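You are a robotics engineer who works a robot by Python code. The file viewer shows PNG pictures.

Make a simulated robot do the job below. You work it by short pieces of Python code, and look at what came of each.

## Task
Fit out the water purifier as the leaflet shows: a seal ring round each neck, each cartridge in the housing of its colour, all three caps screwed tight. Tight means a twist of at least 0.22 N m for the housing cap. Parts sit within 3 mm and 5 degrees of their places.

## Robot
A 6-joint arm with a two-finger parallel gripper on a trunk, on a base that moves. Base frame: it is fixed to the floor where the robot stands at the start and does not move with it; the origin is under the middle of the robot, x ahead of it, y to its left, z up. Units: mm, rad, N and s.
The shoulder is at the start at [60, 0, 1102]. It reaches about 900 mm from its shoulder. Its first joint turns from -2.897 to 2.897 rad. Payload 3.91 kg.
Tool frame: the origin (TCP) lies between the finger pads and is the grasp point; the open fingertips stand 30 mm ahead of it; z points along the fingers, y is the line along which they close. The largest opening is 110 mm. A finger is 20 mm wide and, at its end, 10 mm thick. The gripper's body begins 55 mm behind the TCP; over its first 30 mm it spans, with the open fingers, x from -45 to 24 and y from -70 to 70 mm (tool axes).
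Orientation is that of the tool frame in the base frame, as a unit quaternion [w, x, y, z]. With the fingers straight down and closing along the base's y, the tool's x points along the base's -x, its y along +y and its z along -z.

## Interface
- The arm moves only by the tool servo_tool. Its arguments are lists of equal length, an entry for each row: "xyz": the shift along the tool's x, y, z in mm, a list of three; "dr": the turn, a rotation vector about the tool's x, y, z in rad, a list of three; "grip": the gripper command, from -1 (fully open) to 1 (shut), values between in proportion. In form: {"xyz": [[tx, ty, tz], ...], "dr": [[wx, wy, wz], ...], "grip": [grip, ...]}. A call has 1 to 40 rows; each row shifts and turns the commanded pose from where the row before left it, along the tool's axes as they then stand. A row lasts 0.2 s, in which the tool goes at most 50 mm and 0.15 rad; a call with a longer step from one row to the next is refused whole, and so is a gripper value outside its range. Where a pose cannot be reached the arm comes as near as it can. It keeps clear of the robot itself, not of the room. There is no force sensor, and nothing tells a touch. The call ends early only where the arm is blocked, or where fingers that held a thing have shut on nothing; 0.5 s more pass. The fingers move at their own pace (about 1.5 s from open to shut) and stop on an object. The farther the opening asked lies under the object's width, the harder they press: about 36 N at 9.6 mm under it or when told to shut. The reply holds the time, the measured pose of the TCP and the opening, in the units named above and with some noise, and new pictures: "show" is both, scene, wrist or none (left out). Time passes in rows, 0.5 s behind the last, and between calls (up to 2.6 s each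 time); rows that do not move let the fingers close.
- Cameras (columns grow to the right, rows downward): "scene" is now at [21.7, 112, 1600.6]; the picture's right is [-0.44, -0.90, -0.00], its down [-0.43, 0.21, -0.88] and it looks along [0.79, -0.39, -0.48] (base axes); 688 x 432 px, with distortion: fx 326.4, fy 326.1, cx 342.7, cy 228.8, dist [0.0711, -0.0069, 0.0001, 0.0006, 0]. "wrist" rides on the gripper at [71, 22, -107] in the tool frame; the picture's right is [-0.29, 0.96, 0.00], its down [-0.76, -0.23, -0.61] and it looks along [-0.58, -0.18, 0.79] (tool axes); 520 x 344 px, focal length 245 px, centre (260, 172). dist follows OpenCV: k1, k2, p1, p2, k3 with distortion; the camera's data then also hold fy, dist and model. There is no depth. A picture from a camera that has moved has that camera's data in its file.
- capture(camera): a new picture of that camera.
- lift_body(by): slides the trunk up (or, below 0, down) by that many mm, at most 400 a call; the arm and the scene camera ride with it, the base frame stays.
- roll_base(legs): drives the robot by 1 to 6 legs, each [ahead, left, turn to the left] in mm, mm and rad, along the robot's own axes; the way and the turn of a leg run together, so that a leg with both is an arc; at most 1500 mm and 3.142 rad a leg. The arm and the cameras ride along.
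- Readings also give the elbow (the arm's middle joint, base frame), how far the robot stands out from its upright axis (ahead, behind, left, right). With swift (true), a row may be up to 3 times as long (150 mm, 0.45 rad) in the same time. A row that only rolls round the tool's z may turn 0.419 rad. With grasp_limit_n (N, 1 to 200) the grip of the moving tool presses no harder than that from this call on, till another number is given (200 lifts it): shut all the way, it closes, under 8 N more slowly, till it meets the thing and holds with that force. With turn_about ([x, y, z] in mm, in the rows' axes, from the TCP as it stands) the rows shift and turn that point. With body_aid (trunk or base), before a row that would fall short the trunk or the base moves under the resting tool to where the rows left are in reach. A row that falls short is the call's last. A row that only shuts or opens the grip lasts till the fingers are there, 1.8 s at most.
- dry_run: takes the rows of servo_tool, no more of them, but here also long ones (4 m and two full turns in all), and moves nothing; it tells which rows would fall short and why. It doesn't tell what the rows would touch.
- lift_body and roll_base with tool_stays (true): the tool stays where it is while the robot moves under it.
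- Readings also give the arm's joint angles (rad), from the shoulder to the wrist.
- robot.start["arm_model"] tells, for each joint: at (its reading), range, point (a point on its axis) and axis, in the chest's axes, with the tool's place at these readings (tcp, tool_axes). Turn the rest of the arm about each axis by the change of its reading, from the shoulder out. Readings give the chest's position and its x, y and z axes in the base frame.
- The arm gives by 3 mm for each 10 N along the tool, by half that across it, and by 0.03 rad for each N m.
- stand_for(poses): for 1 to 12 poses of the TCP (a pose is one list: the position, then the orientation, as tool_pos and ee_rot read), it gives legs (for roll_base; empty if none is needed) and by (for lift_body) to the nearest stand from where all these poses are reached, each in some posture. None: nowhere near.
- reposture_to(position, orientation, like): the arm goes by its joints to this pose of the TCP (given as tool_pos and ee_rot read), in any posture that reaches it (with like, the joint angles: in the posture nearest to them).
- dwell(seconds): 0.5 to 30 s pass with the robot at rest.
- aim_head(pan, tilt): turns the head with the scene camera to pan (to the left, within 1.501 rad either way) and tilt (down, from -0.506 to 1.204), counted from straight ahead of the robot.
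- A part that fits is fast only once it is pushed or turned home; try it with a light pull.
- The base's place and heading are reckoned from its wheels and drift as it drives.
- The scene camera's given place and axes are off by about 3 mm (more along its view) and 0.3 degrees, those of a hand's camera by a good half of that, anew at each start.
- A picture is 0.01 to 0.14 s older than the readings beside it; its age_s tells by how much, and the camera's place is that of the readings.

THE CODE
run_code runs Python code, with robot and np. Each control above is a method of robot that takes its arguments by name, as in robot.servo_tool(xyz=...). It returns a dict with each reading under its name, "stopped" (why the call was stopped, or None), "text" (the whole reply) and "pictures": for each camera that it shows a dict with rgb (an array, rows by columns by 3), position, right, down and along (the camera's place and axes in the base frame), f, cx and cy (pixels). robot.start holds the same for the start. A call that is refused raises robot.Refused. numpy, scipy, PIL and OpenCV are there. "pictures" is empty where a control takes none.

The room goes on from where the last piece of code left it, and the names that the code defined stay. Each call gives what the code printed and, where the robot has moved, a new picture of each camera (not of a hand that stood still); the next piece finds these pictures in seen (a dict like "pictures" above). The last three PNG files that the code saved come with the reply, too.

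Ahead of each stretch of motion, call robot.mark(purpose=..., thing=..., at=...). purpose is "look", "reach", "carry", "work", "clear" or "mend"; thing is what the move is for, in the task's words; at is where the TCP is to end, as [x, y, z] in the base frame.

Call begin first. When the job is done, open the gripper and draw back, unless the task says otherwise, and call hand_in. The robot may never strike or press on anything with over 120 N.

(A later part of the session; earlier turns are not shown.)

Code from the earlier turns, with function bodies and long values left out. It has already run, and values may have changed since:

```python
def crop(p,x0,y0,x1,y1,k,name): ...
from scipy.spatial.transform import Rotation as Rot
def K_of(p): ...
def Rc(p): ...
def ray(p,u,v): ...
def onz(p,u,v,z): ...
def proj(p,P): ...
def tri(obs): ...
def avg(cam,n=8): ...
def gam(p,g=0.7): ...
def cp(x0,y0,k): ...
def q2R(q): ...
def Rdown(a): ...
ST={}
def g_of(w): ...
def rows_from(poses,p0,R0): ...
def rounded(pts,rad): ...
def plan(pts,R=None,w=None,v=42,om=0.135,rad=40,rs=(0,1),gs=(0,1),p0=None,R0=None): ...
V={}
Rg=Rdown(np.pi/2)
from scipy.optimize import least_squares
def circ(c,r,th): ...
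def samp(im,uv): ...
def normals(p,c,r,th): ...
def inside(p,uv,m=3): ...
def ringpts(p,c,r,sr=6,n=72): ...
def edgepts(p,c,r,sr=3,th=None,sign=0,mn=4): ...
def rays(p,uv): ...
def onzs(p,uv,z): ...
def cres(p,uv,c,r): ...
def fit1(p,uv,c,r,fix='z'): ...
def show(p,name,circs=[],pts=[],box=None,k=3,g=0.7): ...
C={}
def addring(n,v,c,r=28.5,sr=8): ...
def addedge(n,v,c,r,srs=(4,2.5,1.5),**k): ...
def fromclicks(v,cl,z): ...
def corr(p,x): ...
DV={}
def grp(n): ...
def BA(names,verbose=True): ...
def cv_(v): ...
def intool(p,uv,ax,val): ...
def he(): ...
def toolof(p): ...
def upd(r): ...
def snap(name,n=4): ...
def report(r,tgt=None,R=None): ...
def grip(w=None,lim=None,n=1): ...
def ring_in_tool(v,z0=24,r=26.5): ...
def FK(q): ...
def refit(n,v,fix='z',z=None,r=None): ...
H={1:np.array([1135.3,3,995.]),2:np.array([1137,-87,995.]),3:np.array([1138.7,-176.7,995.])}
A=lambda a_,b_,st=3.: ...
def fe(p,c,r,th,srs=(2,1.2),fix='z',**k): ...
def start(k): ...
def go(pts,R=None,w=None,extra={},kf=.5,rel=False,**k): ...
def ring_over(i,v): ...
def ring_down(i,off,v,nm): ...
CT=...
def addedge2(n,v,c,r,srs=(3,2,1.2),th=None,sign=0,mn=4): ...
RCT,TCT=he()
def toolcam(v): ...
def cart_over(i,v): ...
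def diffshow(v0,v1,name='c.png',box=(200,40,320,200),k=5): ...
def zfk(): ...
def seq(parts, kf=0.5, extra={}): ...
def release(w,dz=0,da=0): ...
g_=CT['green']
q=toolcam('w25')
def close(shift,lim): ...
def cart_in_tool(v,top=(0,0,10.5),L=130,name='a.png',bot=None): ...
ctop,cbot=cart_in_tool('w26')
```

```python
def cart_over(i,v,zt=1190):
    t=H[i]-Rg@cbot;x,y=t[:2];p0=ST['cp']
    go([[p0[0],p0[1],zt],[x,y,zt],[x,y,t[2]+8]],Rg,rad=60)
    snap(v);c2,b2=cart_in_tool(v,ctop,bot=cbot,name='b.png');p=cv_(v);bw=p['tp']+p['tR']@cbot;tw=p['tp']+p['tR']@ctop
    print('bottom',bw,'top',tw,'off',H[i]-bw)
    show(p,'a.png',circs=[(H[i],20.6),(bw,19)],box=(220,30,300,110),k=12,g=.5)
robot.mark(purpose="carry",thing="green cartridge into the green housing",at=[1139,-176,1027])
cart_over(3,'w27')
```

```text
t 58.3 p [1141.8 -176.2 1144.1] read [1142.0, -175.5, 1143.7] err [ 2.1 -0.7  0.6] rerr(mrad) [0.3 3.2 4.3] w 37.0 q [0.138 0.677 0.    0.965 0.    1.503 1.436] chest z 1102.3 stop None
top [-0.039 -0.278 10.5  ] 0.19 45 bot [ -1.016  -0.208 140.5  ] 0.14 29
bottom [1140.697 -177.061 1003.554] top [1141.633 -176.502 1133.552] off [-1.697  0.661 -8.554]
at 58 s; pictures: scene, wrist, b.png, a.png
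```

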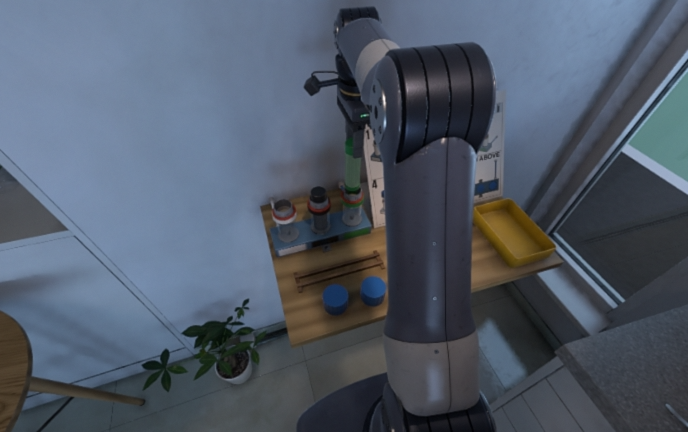

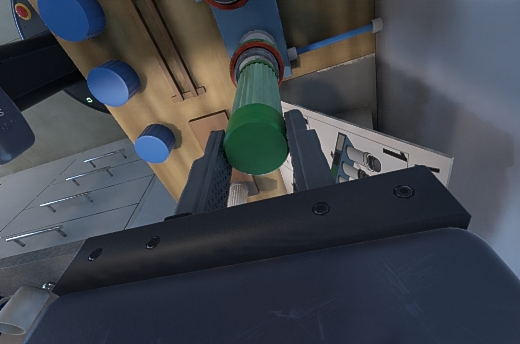

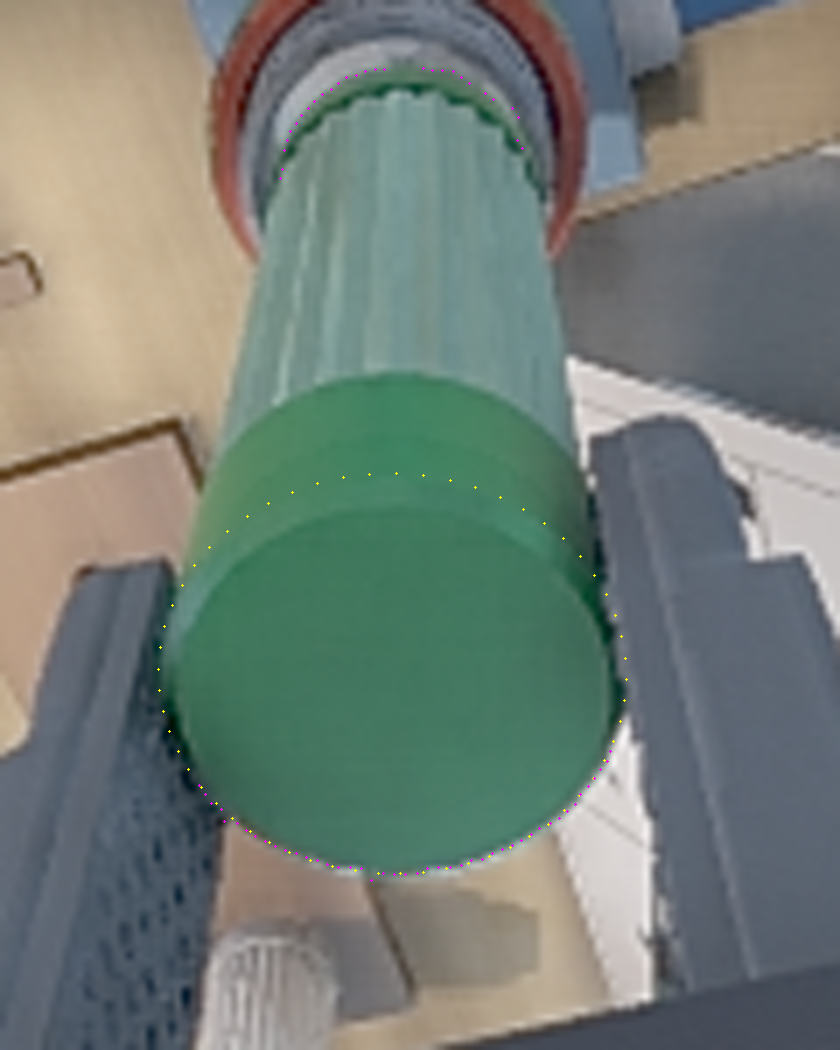

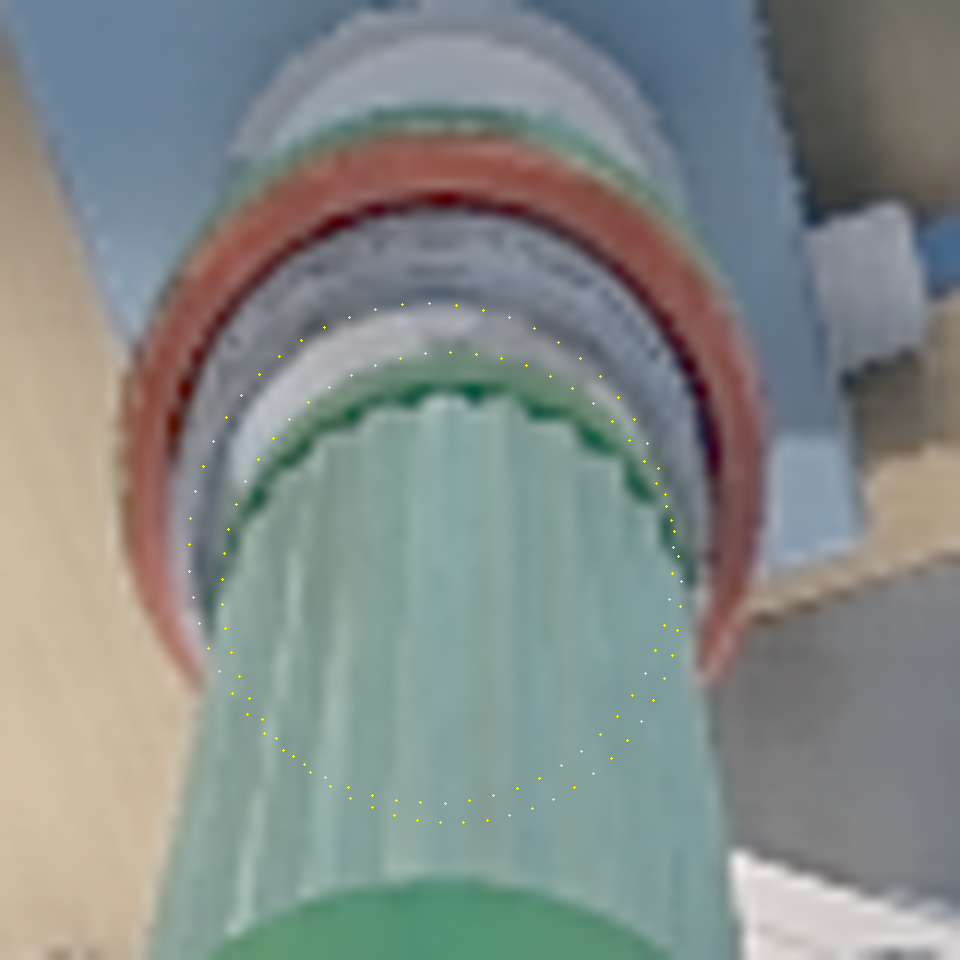

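```python
def cart_in(i,off,v):
    go([[off[0],off[1],-3],[off[0],off[1],-16]],Rg,rel=True,v=7,rad=1)
    if ST['p'][2]-ST['cp'][2]>3: print('blocked');return
    t=H[i]-Rg@ctop;zs=1017.2+ctop[2]
    seq([([[t[0],t[1],zs+10]],Rg,None,dict(v=24)),([[t[0],t[1],zs-4]],Rg,None,dict(v=6))])
    print(zfk(),zs);snap(v)
cart_in(3,[-1.1,.5],'w28');diffshow('w24','w28',k=6)
```

```text
t 59.5 p [1139.4 -176.7 1129.5] read [1140.0, -176.3, 1129.2] err [-0.2 -1.4  1.7] rerr(mrad) [-0.7  4.6 -4.9] w 37.0 q [0.14  0.682 0.    1.005 0.    1.459 1.445] chest z 1102.3 stop None
t 61.9 p [1139.5 -175.8 1025.9] read [1139.3, -175.4, 1026.4] err [0.4 0.3 2.2] rerr(mrad) [ 0.9  1.5 -5.2] w 37.0 q [0.14  0.775 0.    1.169 0.    1.196 1.445] chest z 1102.5 stop None
1027.487358402394 1027.7
at 62 s; pictures: scene, wrist, c.png
```

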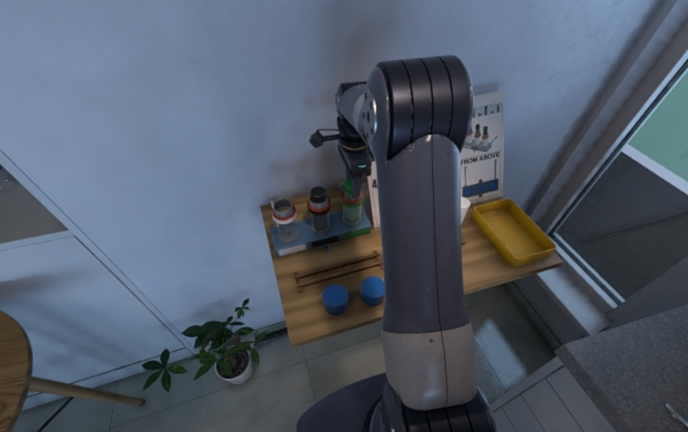

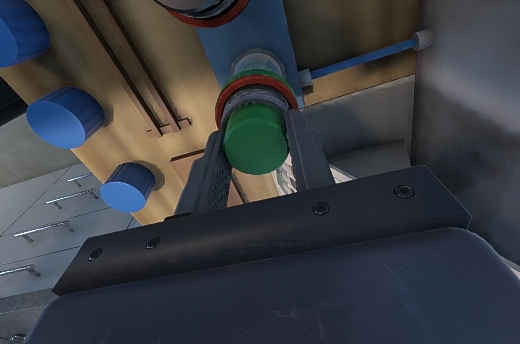

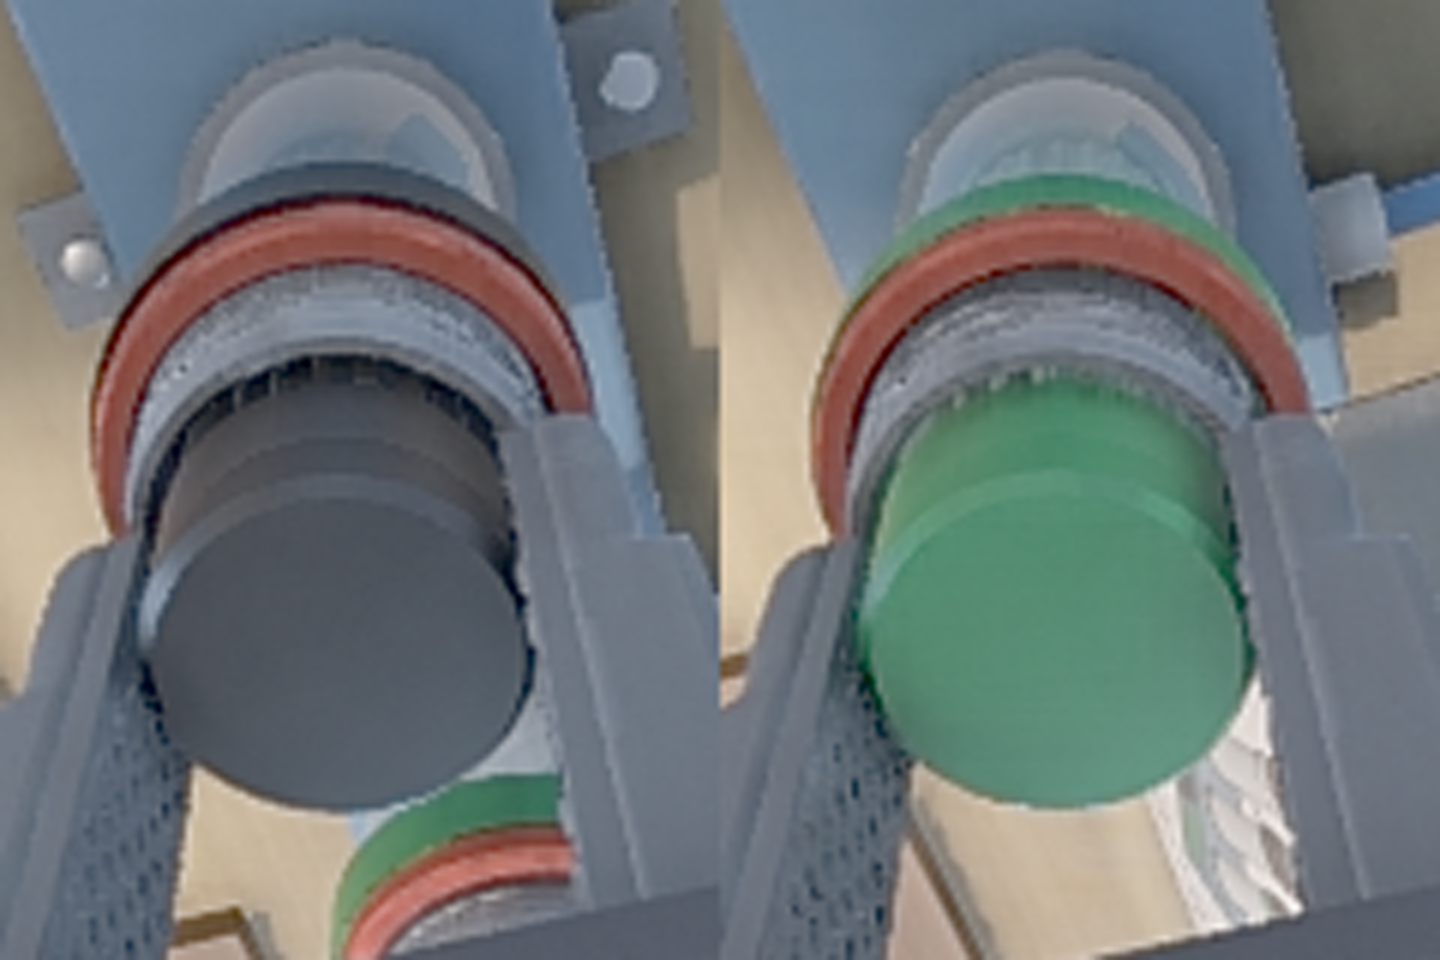

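```python
robot.mark(purpose="clear",thing="green cartridge",at=[1139,-176,1070])
release(58,4)
robot.mark(purpose="reach",thing="white cartridge",at=[1024,-423,998])
g_=CT['white']+[.7,0,0]
go([[1139,-176.3,1095],[g_[0],g_[1],1075],g_+[0,0,11.5]],Rg,rad=45)
snap('w29');ctop,cbot=cart_in_tool('w29')
```

```text
t 62.6 p [1138.7 -176.2 1028.2] read [1139.6, -174.8, 1028.9] err [-0.4 -0.1  0.5] rerr(mrad) [-1.8  0.6 -6.5] w 58.4 q [0.138 0.773 0.    1.168 0.    1.201 1.447] chest z 1102.3 stop None
t 65.7 p [1025.3 -421.9  997.9] read [1025.7, -421.9, 998.2] err [ 0.8  1.4 -1.2] rerr(mrad) [ 4.6 -0.8  4.8] w 58.4 q [0.656 0.787 0.    1.246 0.005 1.11  0.916] chest z 1102.3 stop None
top [-1.606 -2.846 10.5  ] 0.12 45 bot [ -1.697  -2.816 140.5  ] 0.17 27
at 66 s; pictures: scene, wrist, a.png
```

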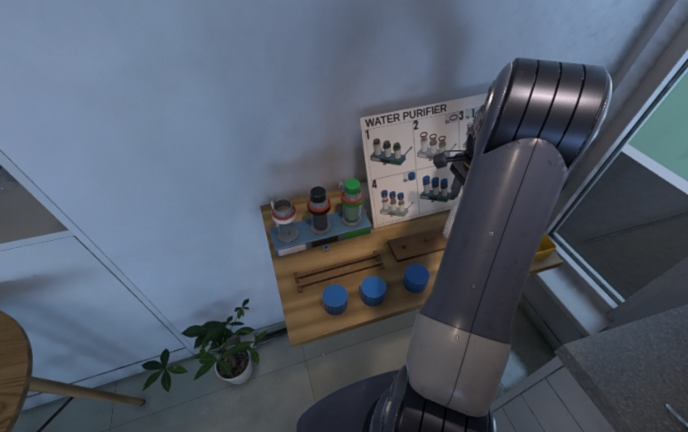

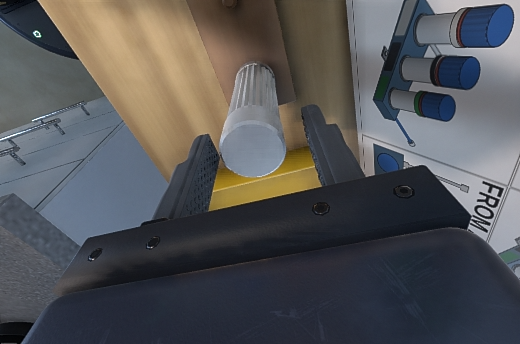

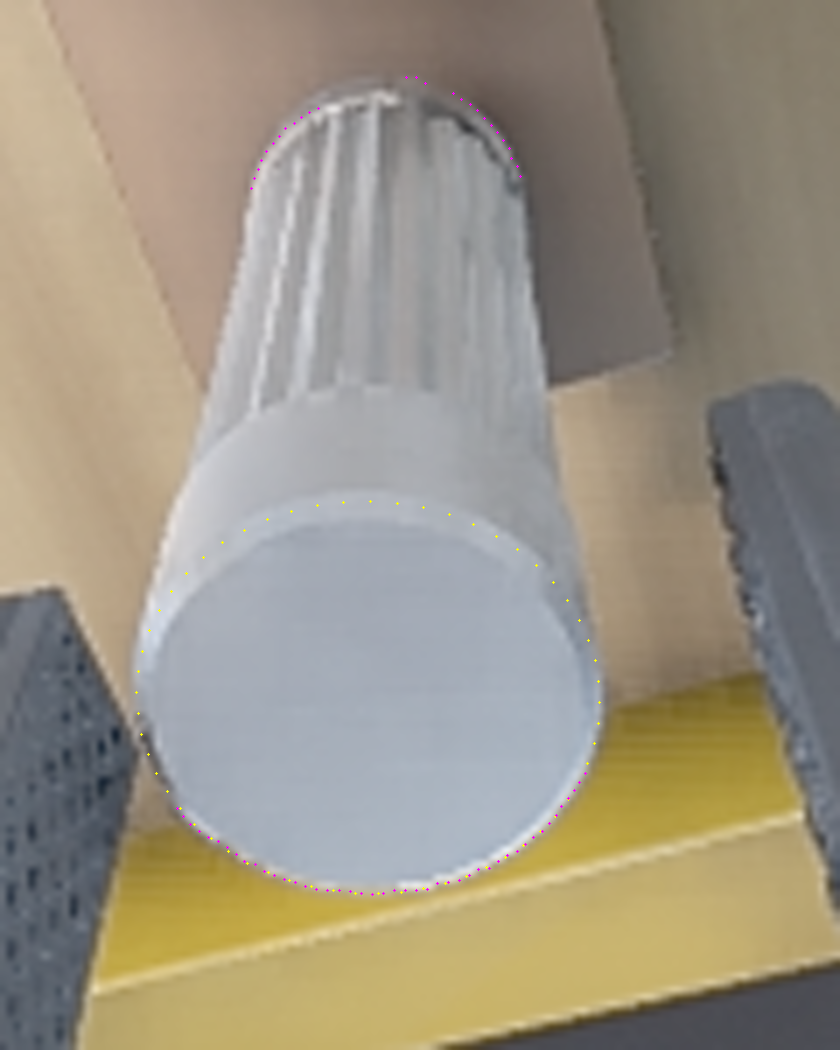

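```python
close([-.7,-2.4,-.3],25);ST['cp']=ST['cp']+[-1.5,0,0]
snap('w30');ctop,cbot=cart_in_tool('w30',name='c.png')
if 35<ST['w']<39 and np.linalg.norm((cbot-ctop)[:2])<2.5:
    robot.mark(purpose="carry",thing="white cartridge into the white housing",at=[1135,3,1027])
    cart_over(1,'w31',zt=1200)
```

```text
t 66.7 p [1024.5 -423.1  998.9] read [1023.6, -421.5, 998.8] err [ 0.1  0.2 -0.2] rerr(mrad) [5.5 0.3 4.4] w 37.1 q [0.66  0.784 0.    1.251 0.005 1.11  0.913] chest z 1102.4 stop None
top [-0.814 -0.259 10.5  ] 0.17 45 bot [ -1.196  -0.422 140.5  ] 0.16 25
t 71.4 p [1135.3    4.6 1143.5] read [1134.0, 5.4, 1143.7] err [-0.4  0.8 -0. ] rerr(mrad) [-4.  -5.  -4.3] w 36.9 q [-0.199  0.674  0.     0.976 -0.003  1.489  1.782] chest z 1102.4 stop None
top [-0.482 -0.176 10.5  ] 0.19 44 bot [ -0.802  -0.516 140.5  ] 0.15 39
bottom [1135.529    2.848 1002.984] top [1135.052    3.75  1132.981] off [-0.329 -0.248 -7.984]
at 71 s; pictures: scene, wrist, c.png, b.png, a.png
```

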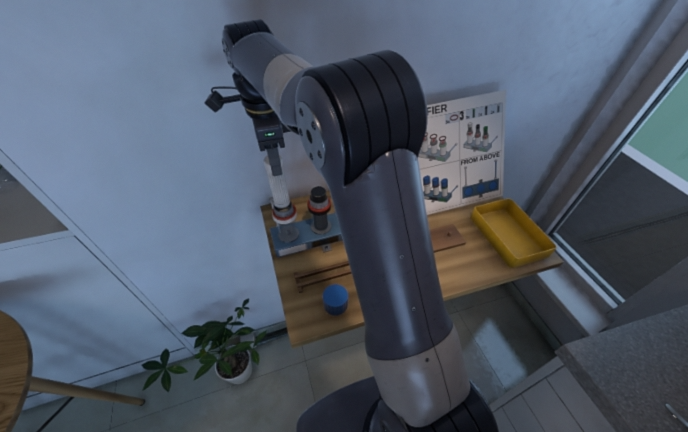

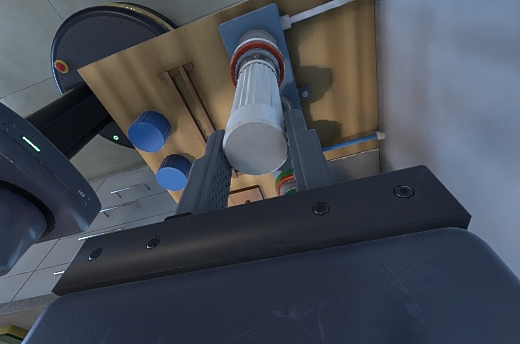

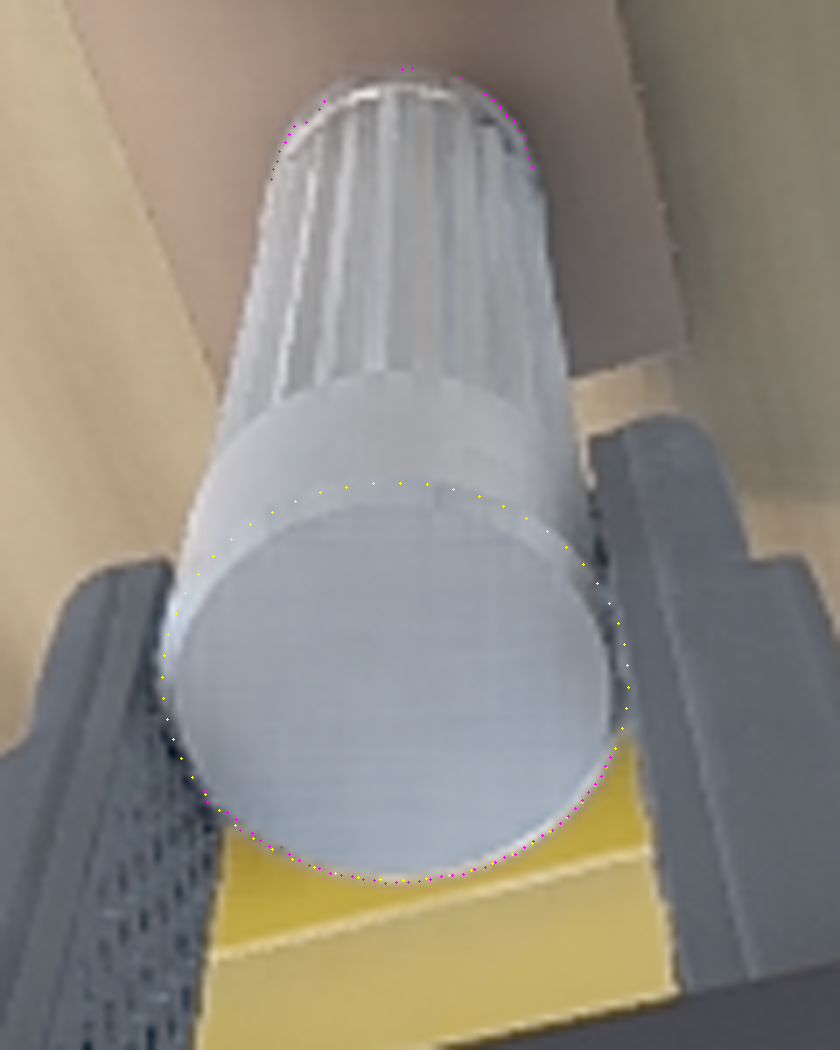

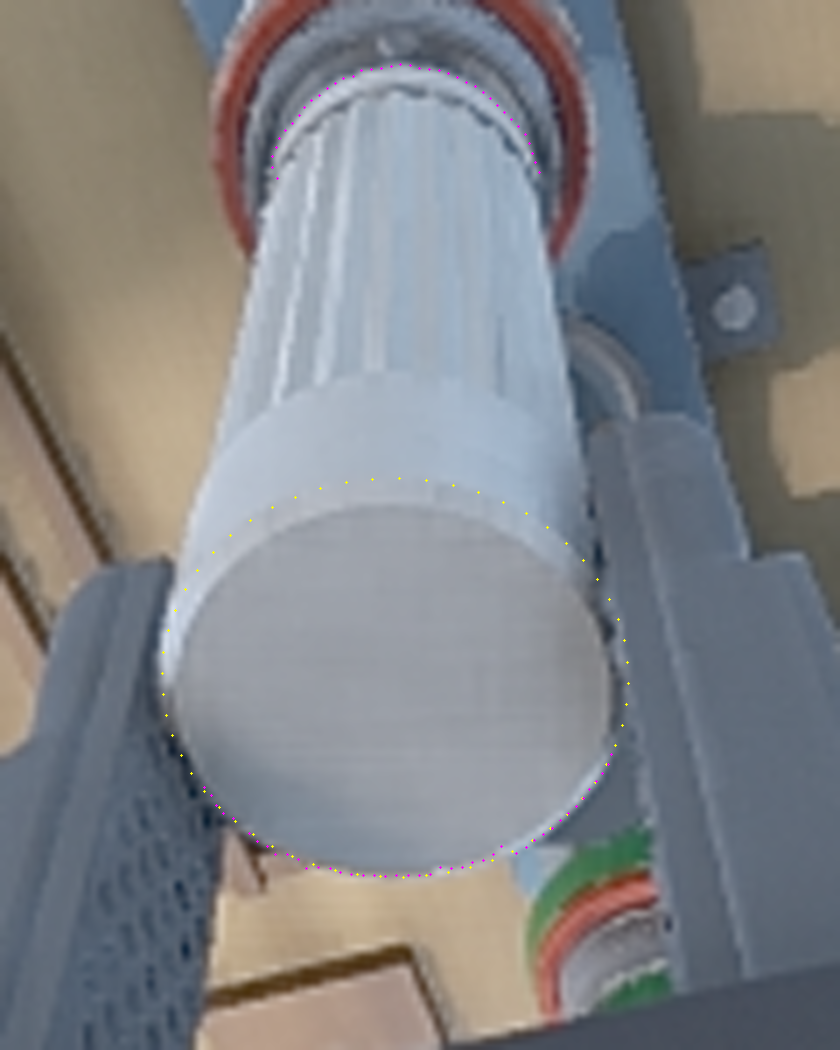

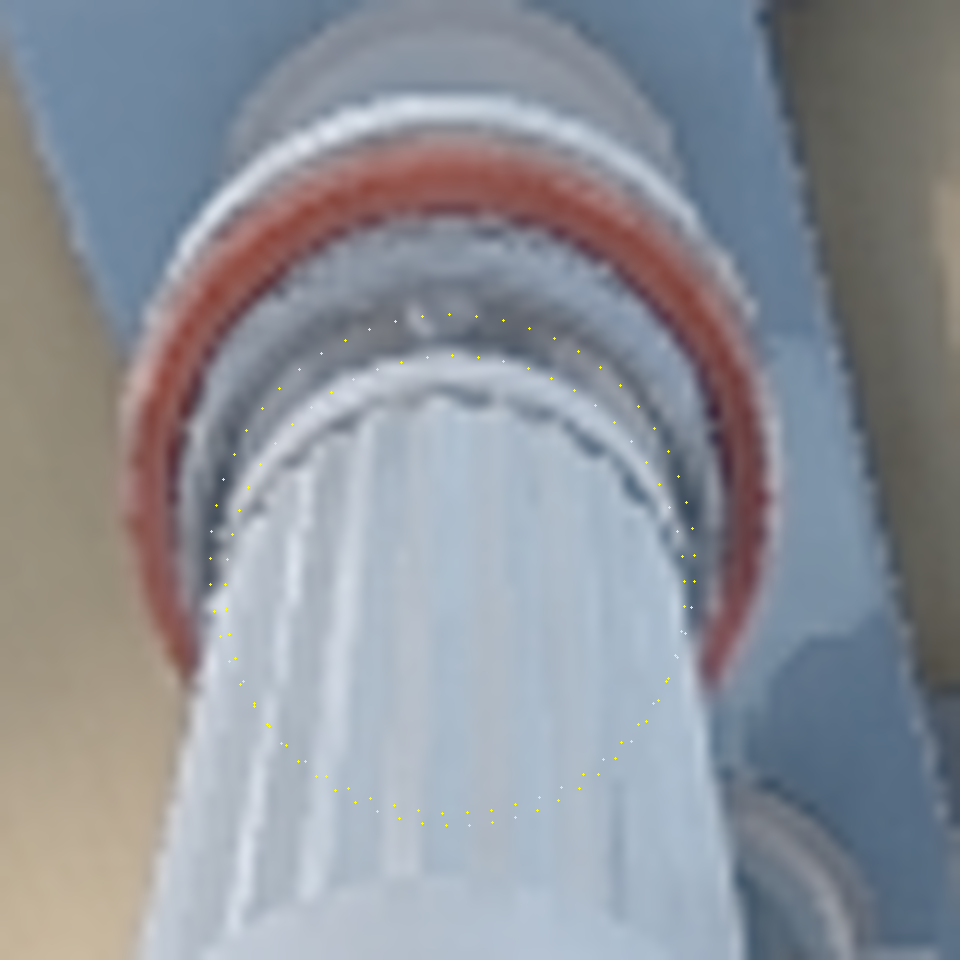

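```python
ctop=np.array([-.7,-.25,11.])
cart_in(1,[0,-.2],'w32');diffshow('w24','w32',k=6)
```

```text
t 72.6 p [1134.9    3.4 1127.5] read [1134.1, 3.9, 1127.6] err [-0.6 -0.6  0. ] rerr(mrad) [-0.8  6.4  4.7] w 36.9 q [-0.197  0.691  0.     0.995  0.     1.461  1.772] chest z 1102.4 stop None
t 74.8 p [1134.9    3.2 1026.4] read [1136.3, 4.4, 1027.6] err [-0.5 -0.1  2.2] rerr(mrad) [-0.8  0.6 -3.5] w 37.0 q [-0.195  0.785  0.     1.154  0.     1.204  1.78 ] chest z 1102.6 stop None
1026.6519298461096 1028.2
at 75 s; pictures: scene, wrist, c.png
```

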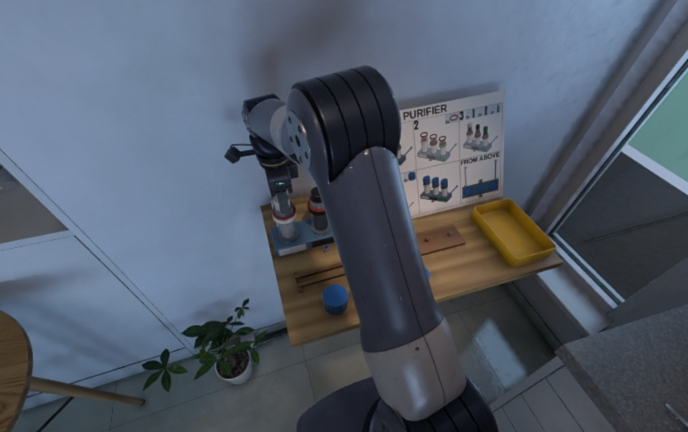

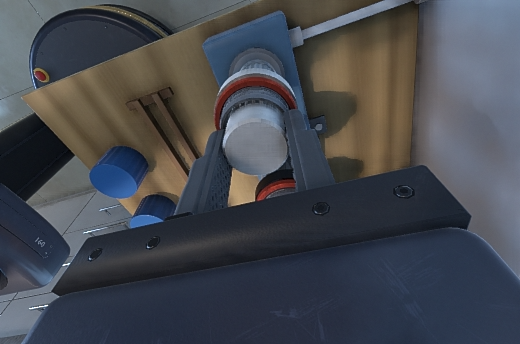

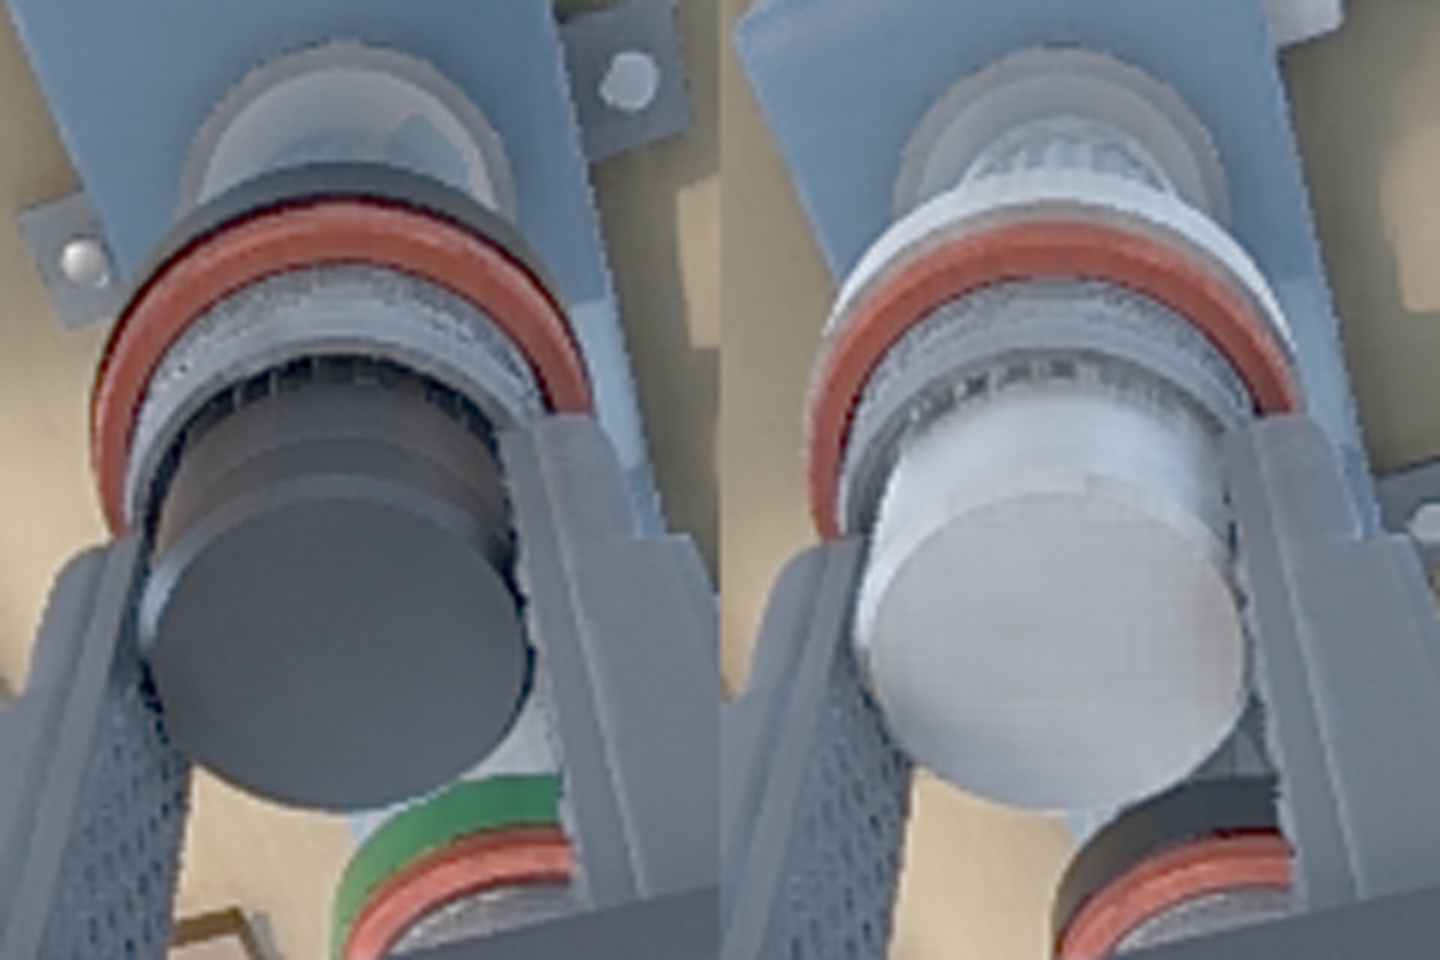

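```python
for n,v,th in (('cap1','w4',A(-20,110)),('cap2','w4',A(0,130)),('cap2','w13',A(-30,100)),('cap3','w17',A(-30,100)),('cap3','w2',A(160,290))):
    p=cv_(v);c_,r_=C[n];z=849
    for sr in (3,1.5):
        uv=edgepts(p,[c_[0],c_[1],z],r_,sr,th);o=least_squares(lambda x:cres(p,uv,[c_[0],c_[1],x[0]],r_),[z],loss='soft_l1',f_scale=.3);z=o.x[0]
    print(n,v,round(z,1),round(c_[2]-z,1),len(uv))
show(V['w29'],'a.png',box=(360,0,520,160),k=6)
show(V['w19'],'b.png',box=(345,0,495,160),k=6)
cp1=C['cap1'][0]
rows,poses=plan([[1135.4,3.3,1105],[cp1[0],cp1[1],1060],cp1+[0,0,2]],Rdown(-1.2),rad=60,rs=(.08,.9),p0=ST['p'],R0=Rg)
print(len(poses));print(robot.dry_run(**rows)['text'])
```

```text
cap1 w4 849.7 42.8 44
cap2 w4 849.0 43.3 44
cap2 w13 849.0 43.3 44
cap3 w17 848.8 43.2 44
cap3 w2 849.5 42.5 44
27
every row is in reach
at 75 s; pictures: scene, wrist, a.png, b.png
```

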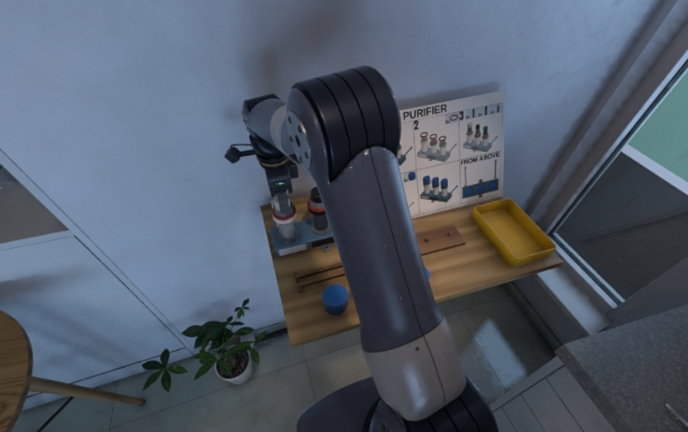

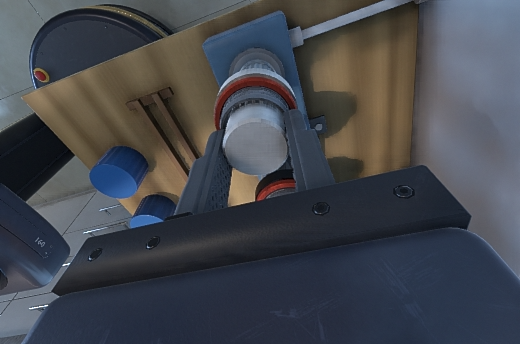

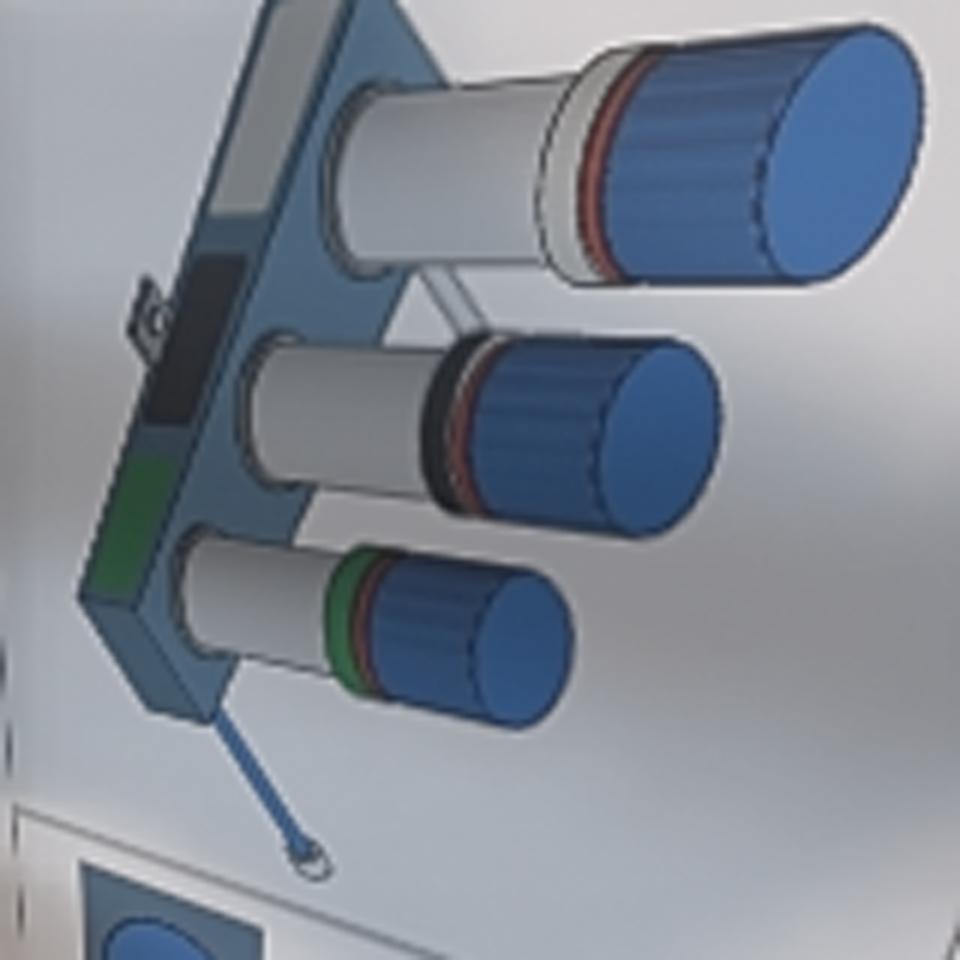

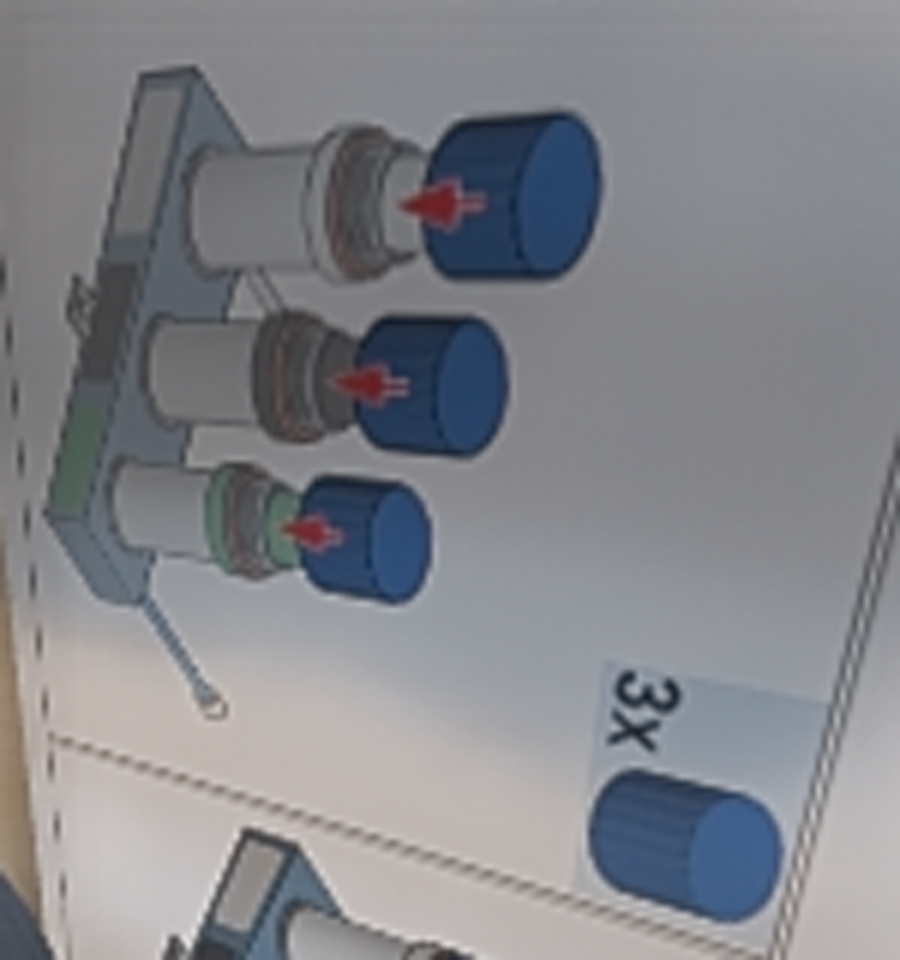

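```python
robot.mark(purpose="clear",thing="white cartridge",at=[1135,3,1070])
release(76,4)
robot.mark(purpose="reach",thing="first housing cap",at=[919,-65,892])
go([[1135.4,3.3,1105],[cp1[0],cp1[1],1050],cp1+[0,0,0]],Rdown(-.9),rad=60,rs=(.04,.92),om=.146)
def cap_in_tool(v,top=(0,0,0),name='a.png',r=28.74):
    q=toolcam(v);c=np.array(top,float);t1=A(130,255);t2=A(-40,70)
    for sr in (6,3,1.5):
        u1=edgepts(q,c,r,sr,t1);u2=edgepts(q,c+[0,0,43],r,sr,t2);u3=edgepts(q,c,r,min(sr,3),A(-60,75),mn=2)
        u1=u1[u1[:,1]<(238-(u1[:,0]-85)*72/340.-3)]
        f=lambda x:np.r_[cres(q,u1,x,r),cres(q,u2,x+[0,0,43],r),cres(q,u3,x,r)*.3,(x[2]-top[2])*.5]
        o=least_squares(f,c,loss='soft_l1',f_scale=.3);c=o.x
    print('cap top in tool',c,np.median(abs(o.fun)).round(2),len(u1),len(u2),len(u3))
    show(q,name,circs=[(c,r),(c+[0,0,43],r)],pts=[u1,u2,u3],box=(170,50,350,220),k=6,g=.6);return c
snap('w33');cc=cap_in_tool('w33')
```

```text
t 75.9 p [1137.5    3.9 1026.7] read [1135.8, 2.9, 1029.8] err [ 2.   0.6 -1.5] rerr(mrad) [-1.4  1.1 -3.3] w 75.5 q [-0.195  0.784  0.     1.15  -0.002  1.208  1.778] chest z 1102.4 stop None
t 81.5 p [918.5 -66.7 891.1] read [917.7, -67.2, 891.9] err [-0.3 -1.5 -1.4] rerr(mrad) [ 5.3 -4.  -0.4] w 75.5 q [-0.119  0.637  0.     2.051  0.012  0.449 -0.785] chest z 1102.4 stop None
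cap top in tool [-2.836  0.93  -0.712] 0.21 22 37 42
at 81 s; pictures: scene, wrist, a.png
```

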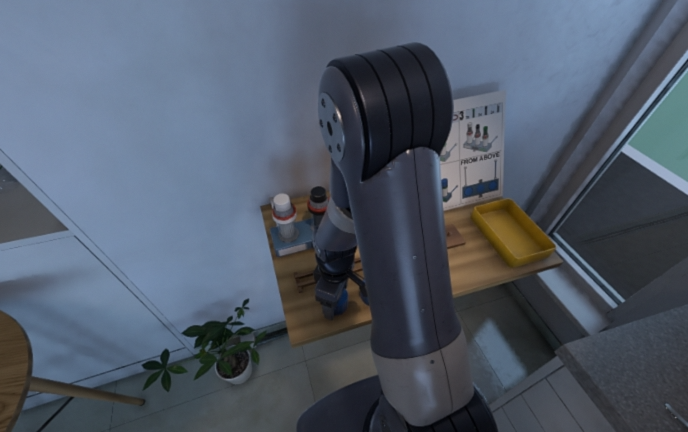

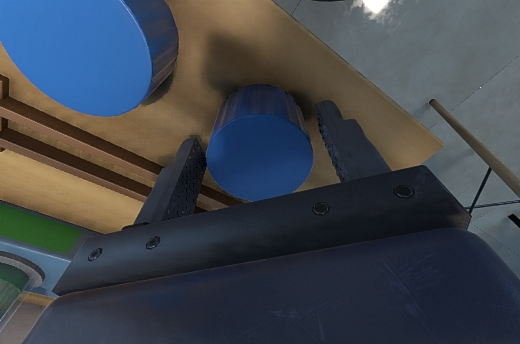

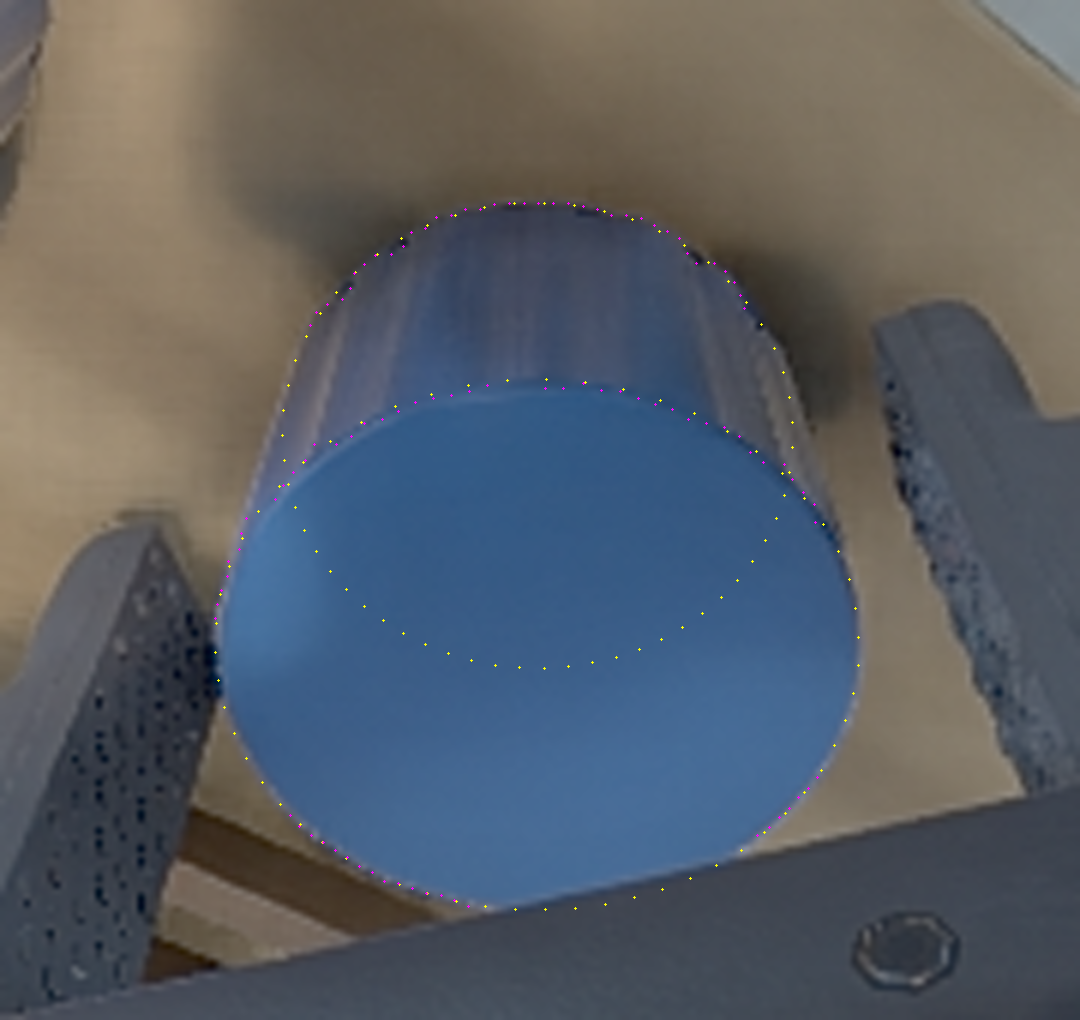

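```python
p=cv_('w33');cw=p['tp']+p['tR']@cc
addedge2('cap1','w33',[cw[0],cw[1],892.3],28.74,srs=(2,1.5,1.2))
addedge2('cap2','w33',*C['cap2'],srs=(6,3,1.5))
for n,v in (('cap1','w32'),('cap1','w31'),('cap2','w31'),('cap1','w21'),('cap2','w21'),('cap2','w27'),('cap3','w27'),('cap3','w20')): addedge2(n,v,*C[n])
print(TCT,he()[1]);RCT,TCT=he()
for v in V:
    if v[0]=='w': V[v]['tp'],V[v]['tR']=toolof(V[v])
BA(['ring1','ring2','ring3','cap1','cap2','cap3','black'],verbose=False)
print(DV['w33']);cc=cap_in_tool('w33')
for i,v in ((1,'w7'),(1,'w8'),(2,'w13'),(3,'w17')):
    p=cv_(v);uvo=edgepts(p,H[i],22.6,2.5,A(-170,-20),sign=1);print(i,v,fit1(p,uvo,H[i],22.6))
print(refit('in2','w4',z=995),refit('in3','w3',z=995))
```

```text
cap1 w33 [919.499 -63.921 892.3  ] 28.54 0.32 39
cap2 w33 [ 914.867 -155.225  892.28 ] 28.41 0.16 40
cap1 w32 [918.928 -64.613 892.47 ] 28.68 0.18 64
cap1 w31 [919.394 -64.154 892.47 ] 28.71 0.16 60
cap2 w31 [ 914.577 -156.55   892.28 ] 29.0 0.15 63
cap1 w21 [920.404 -64.07  892.47 ] 28.66 0.13 59
cap2 w21 [ 915.624 -156.459  892.28 ] 28.64 0.11 65
cap2 w27 [ 915.757 -157.816  892.28 ] 28.71 0.1 63
cap3 w27 [ 918.73  -270.585  892.044] 28.55 0.11 66
cap3 w20 [ 916.97  -270.529  892.044] 28.65 0.19 64
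[  70.756   21.568 -108.198] [  70.624   21.628 -107.972]
ring1 [1003.4  -25.1  865.6] 26.53 [0.3 0.3 1.9]
ring2 [1005.  -100.2  865.6] 26.53 [0.3 0.3 1.9]
ring3 [1006.7 -175.   865.2] 26.53 [0.3 0.3 1.9]
cap1 [919.1 -64.2 892.5] 28.79 [0.3 0.3 1.8]
cap2 [ 914.3 -156.6  892.5] 28.79 [0.3 0.3 1.8]
cap3 [ 916.9 -270.1  892.1] 28.79 [0.3 0.3 1.8]
black [1023.  -285.3  987.6] 19.07 [0.3 0.4 1.9]
wrist [ 2.001 -0.458 -1.895] [-1.872  2.37   0.538] sd [0.357 1.109 1.458] [1.039 0.954 1.065] scene [-0.008  0.945  1.233] [-3.237 -0.532  3.602] rms 0.20760929962875385
[-0.097  0.274 -0.537 -0.    -0.    -0.   ]
cap top in tool [-1.76   1.395 -1.803] 0.23 22 37 44
1 w7 (array([1135.413,    3.46 ,  995.   ]), np.float64(22.527972125096582), np.float64(0.09873090683540948))
1 w8 (array([1135.358,    2.949,  995.   ]), np.float64(22.62462054233892), np.float64(0.07564393101935514))
2 w13 (array([1137.404,  -85.906,  995.   ]), np.float64(22.741113408503022), np.float64(0.24950682942130842))
3 w17 (array([1139.428, -175.385,  995.   ]), np.float64(23.42371995531576), np.float64(0.23577875096079762))
(array([1137.595,  -86.613,  995.   ]), np.float64(20.85688418015571), np.float64(0.09546934915663371)) (array([1139.278, -175.626,  995.   ]), np.float64(20.803778366174736), np.float64(0.10578048215914636))
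at 81 s; pictures: a.png
```

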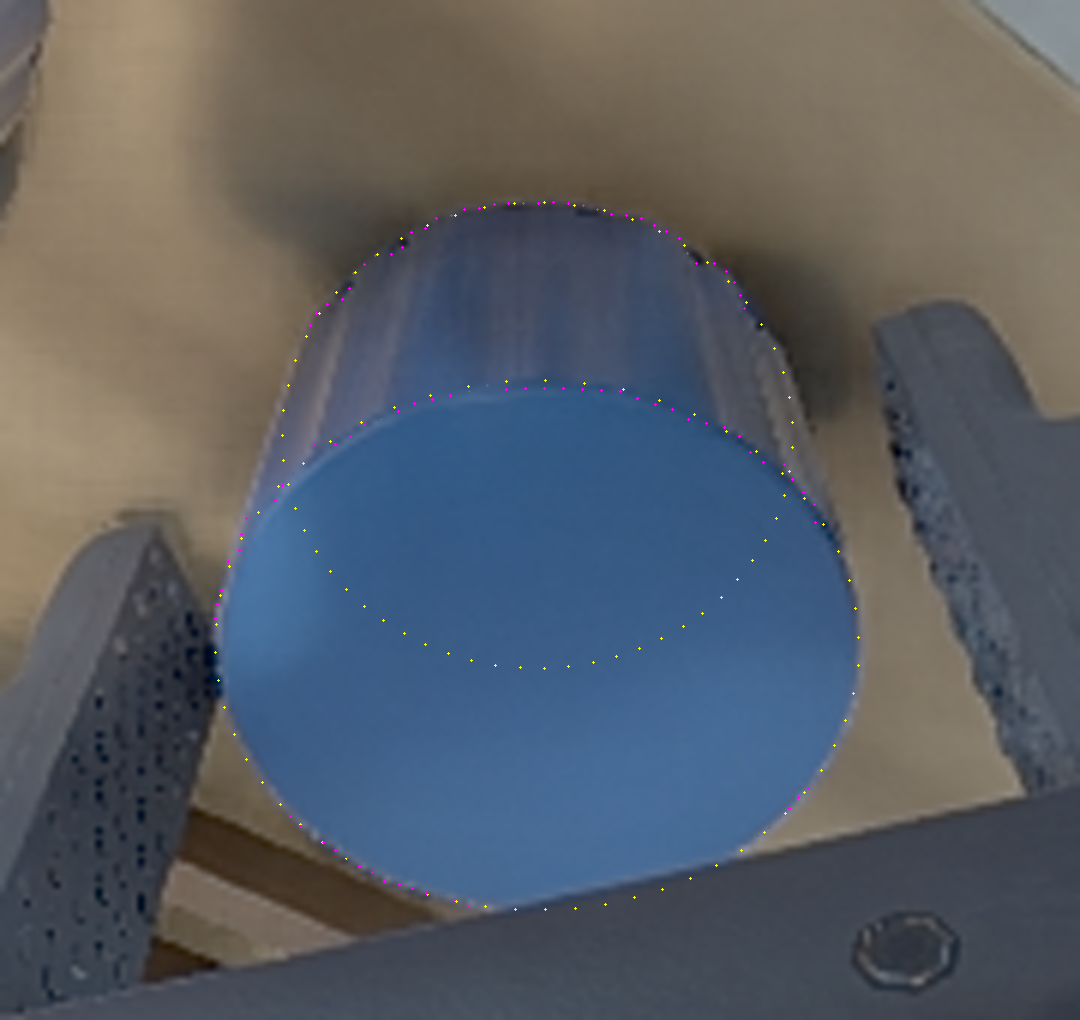

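```python
H={1:np.array([1135.4,3.4,995.]),2:np.array([1137.4,-86.1,995.]),3:np.array([1139.3,-175.6,995.])}
def close(shift,lim):
    sh=np.array(shift,float)
    r=robot.servo_tool(xyz=[sh.tolist(),[0,0,0]],dr=[[0,0,0]]*2,grip=[ST['g'],1],grasp_limit_n=lim);p0=start(.7)[0];upd(r);ST['g']=1.
    ST['cp']=p0+ST['cR']@sh;report(r,ST['cp'],ST['cR'])
close([-1.9,1.3,0],15)
snap('w34');cc=cap_in_tool('w34',(0,0,-1.5))
```

```text
t 83.1 p [918.8 -64.2 893.2] read [919.3, -63.4, 892.5] err [ 0.1 -0.2  1.7] rerr(mrad) [ 1.4 -1.9  3. ] w 57.2 q [-0.127  0.637  0.     2.047  0.005  0.456 -0.771] chest z 1102.4 stop None
cap top in tool [ 0.673  0.407 -0.507] 0.2 32 36 41
at 83 s; pictures: scene, wrist, a.png
```

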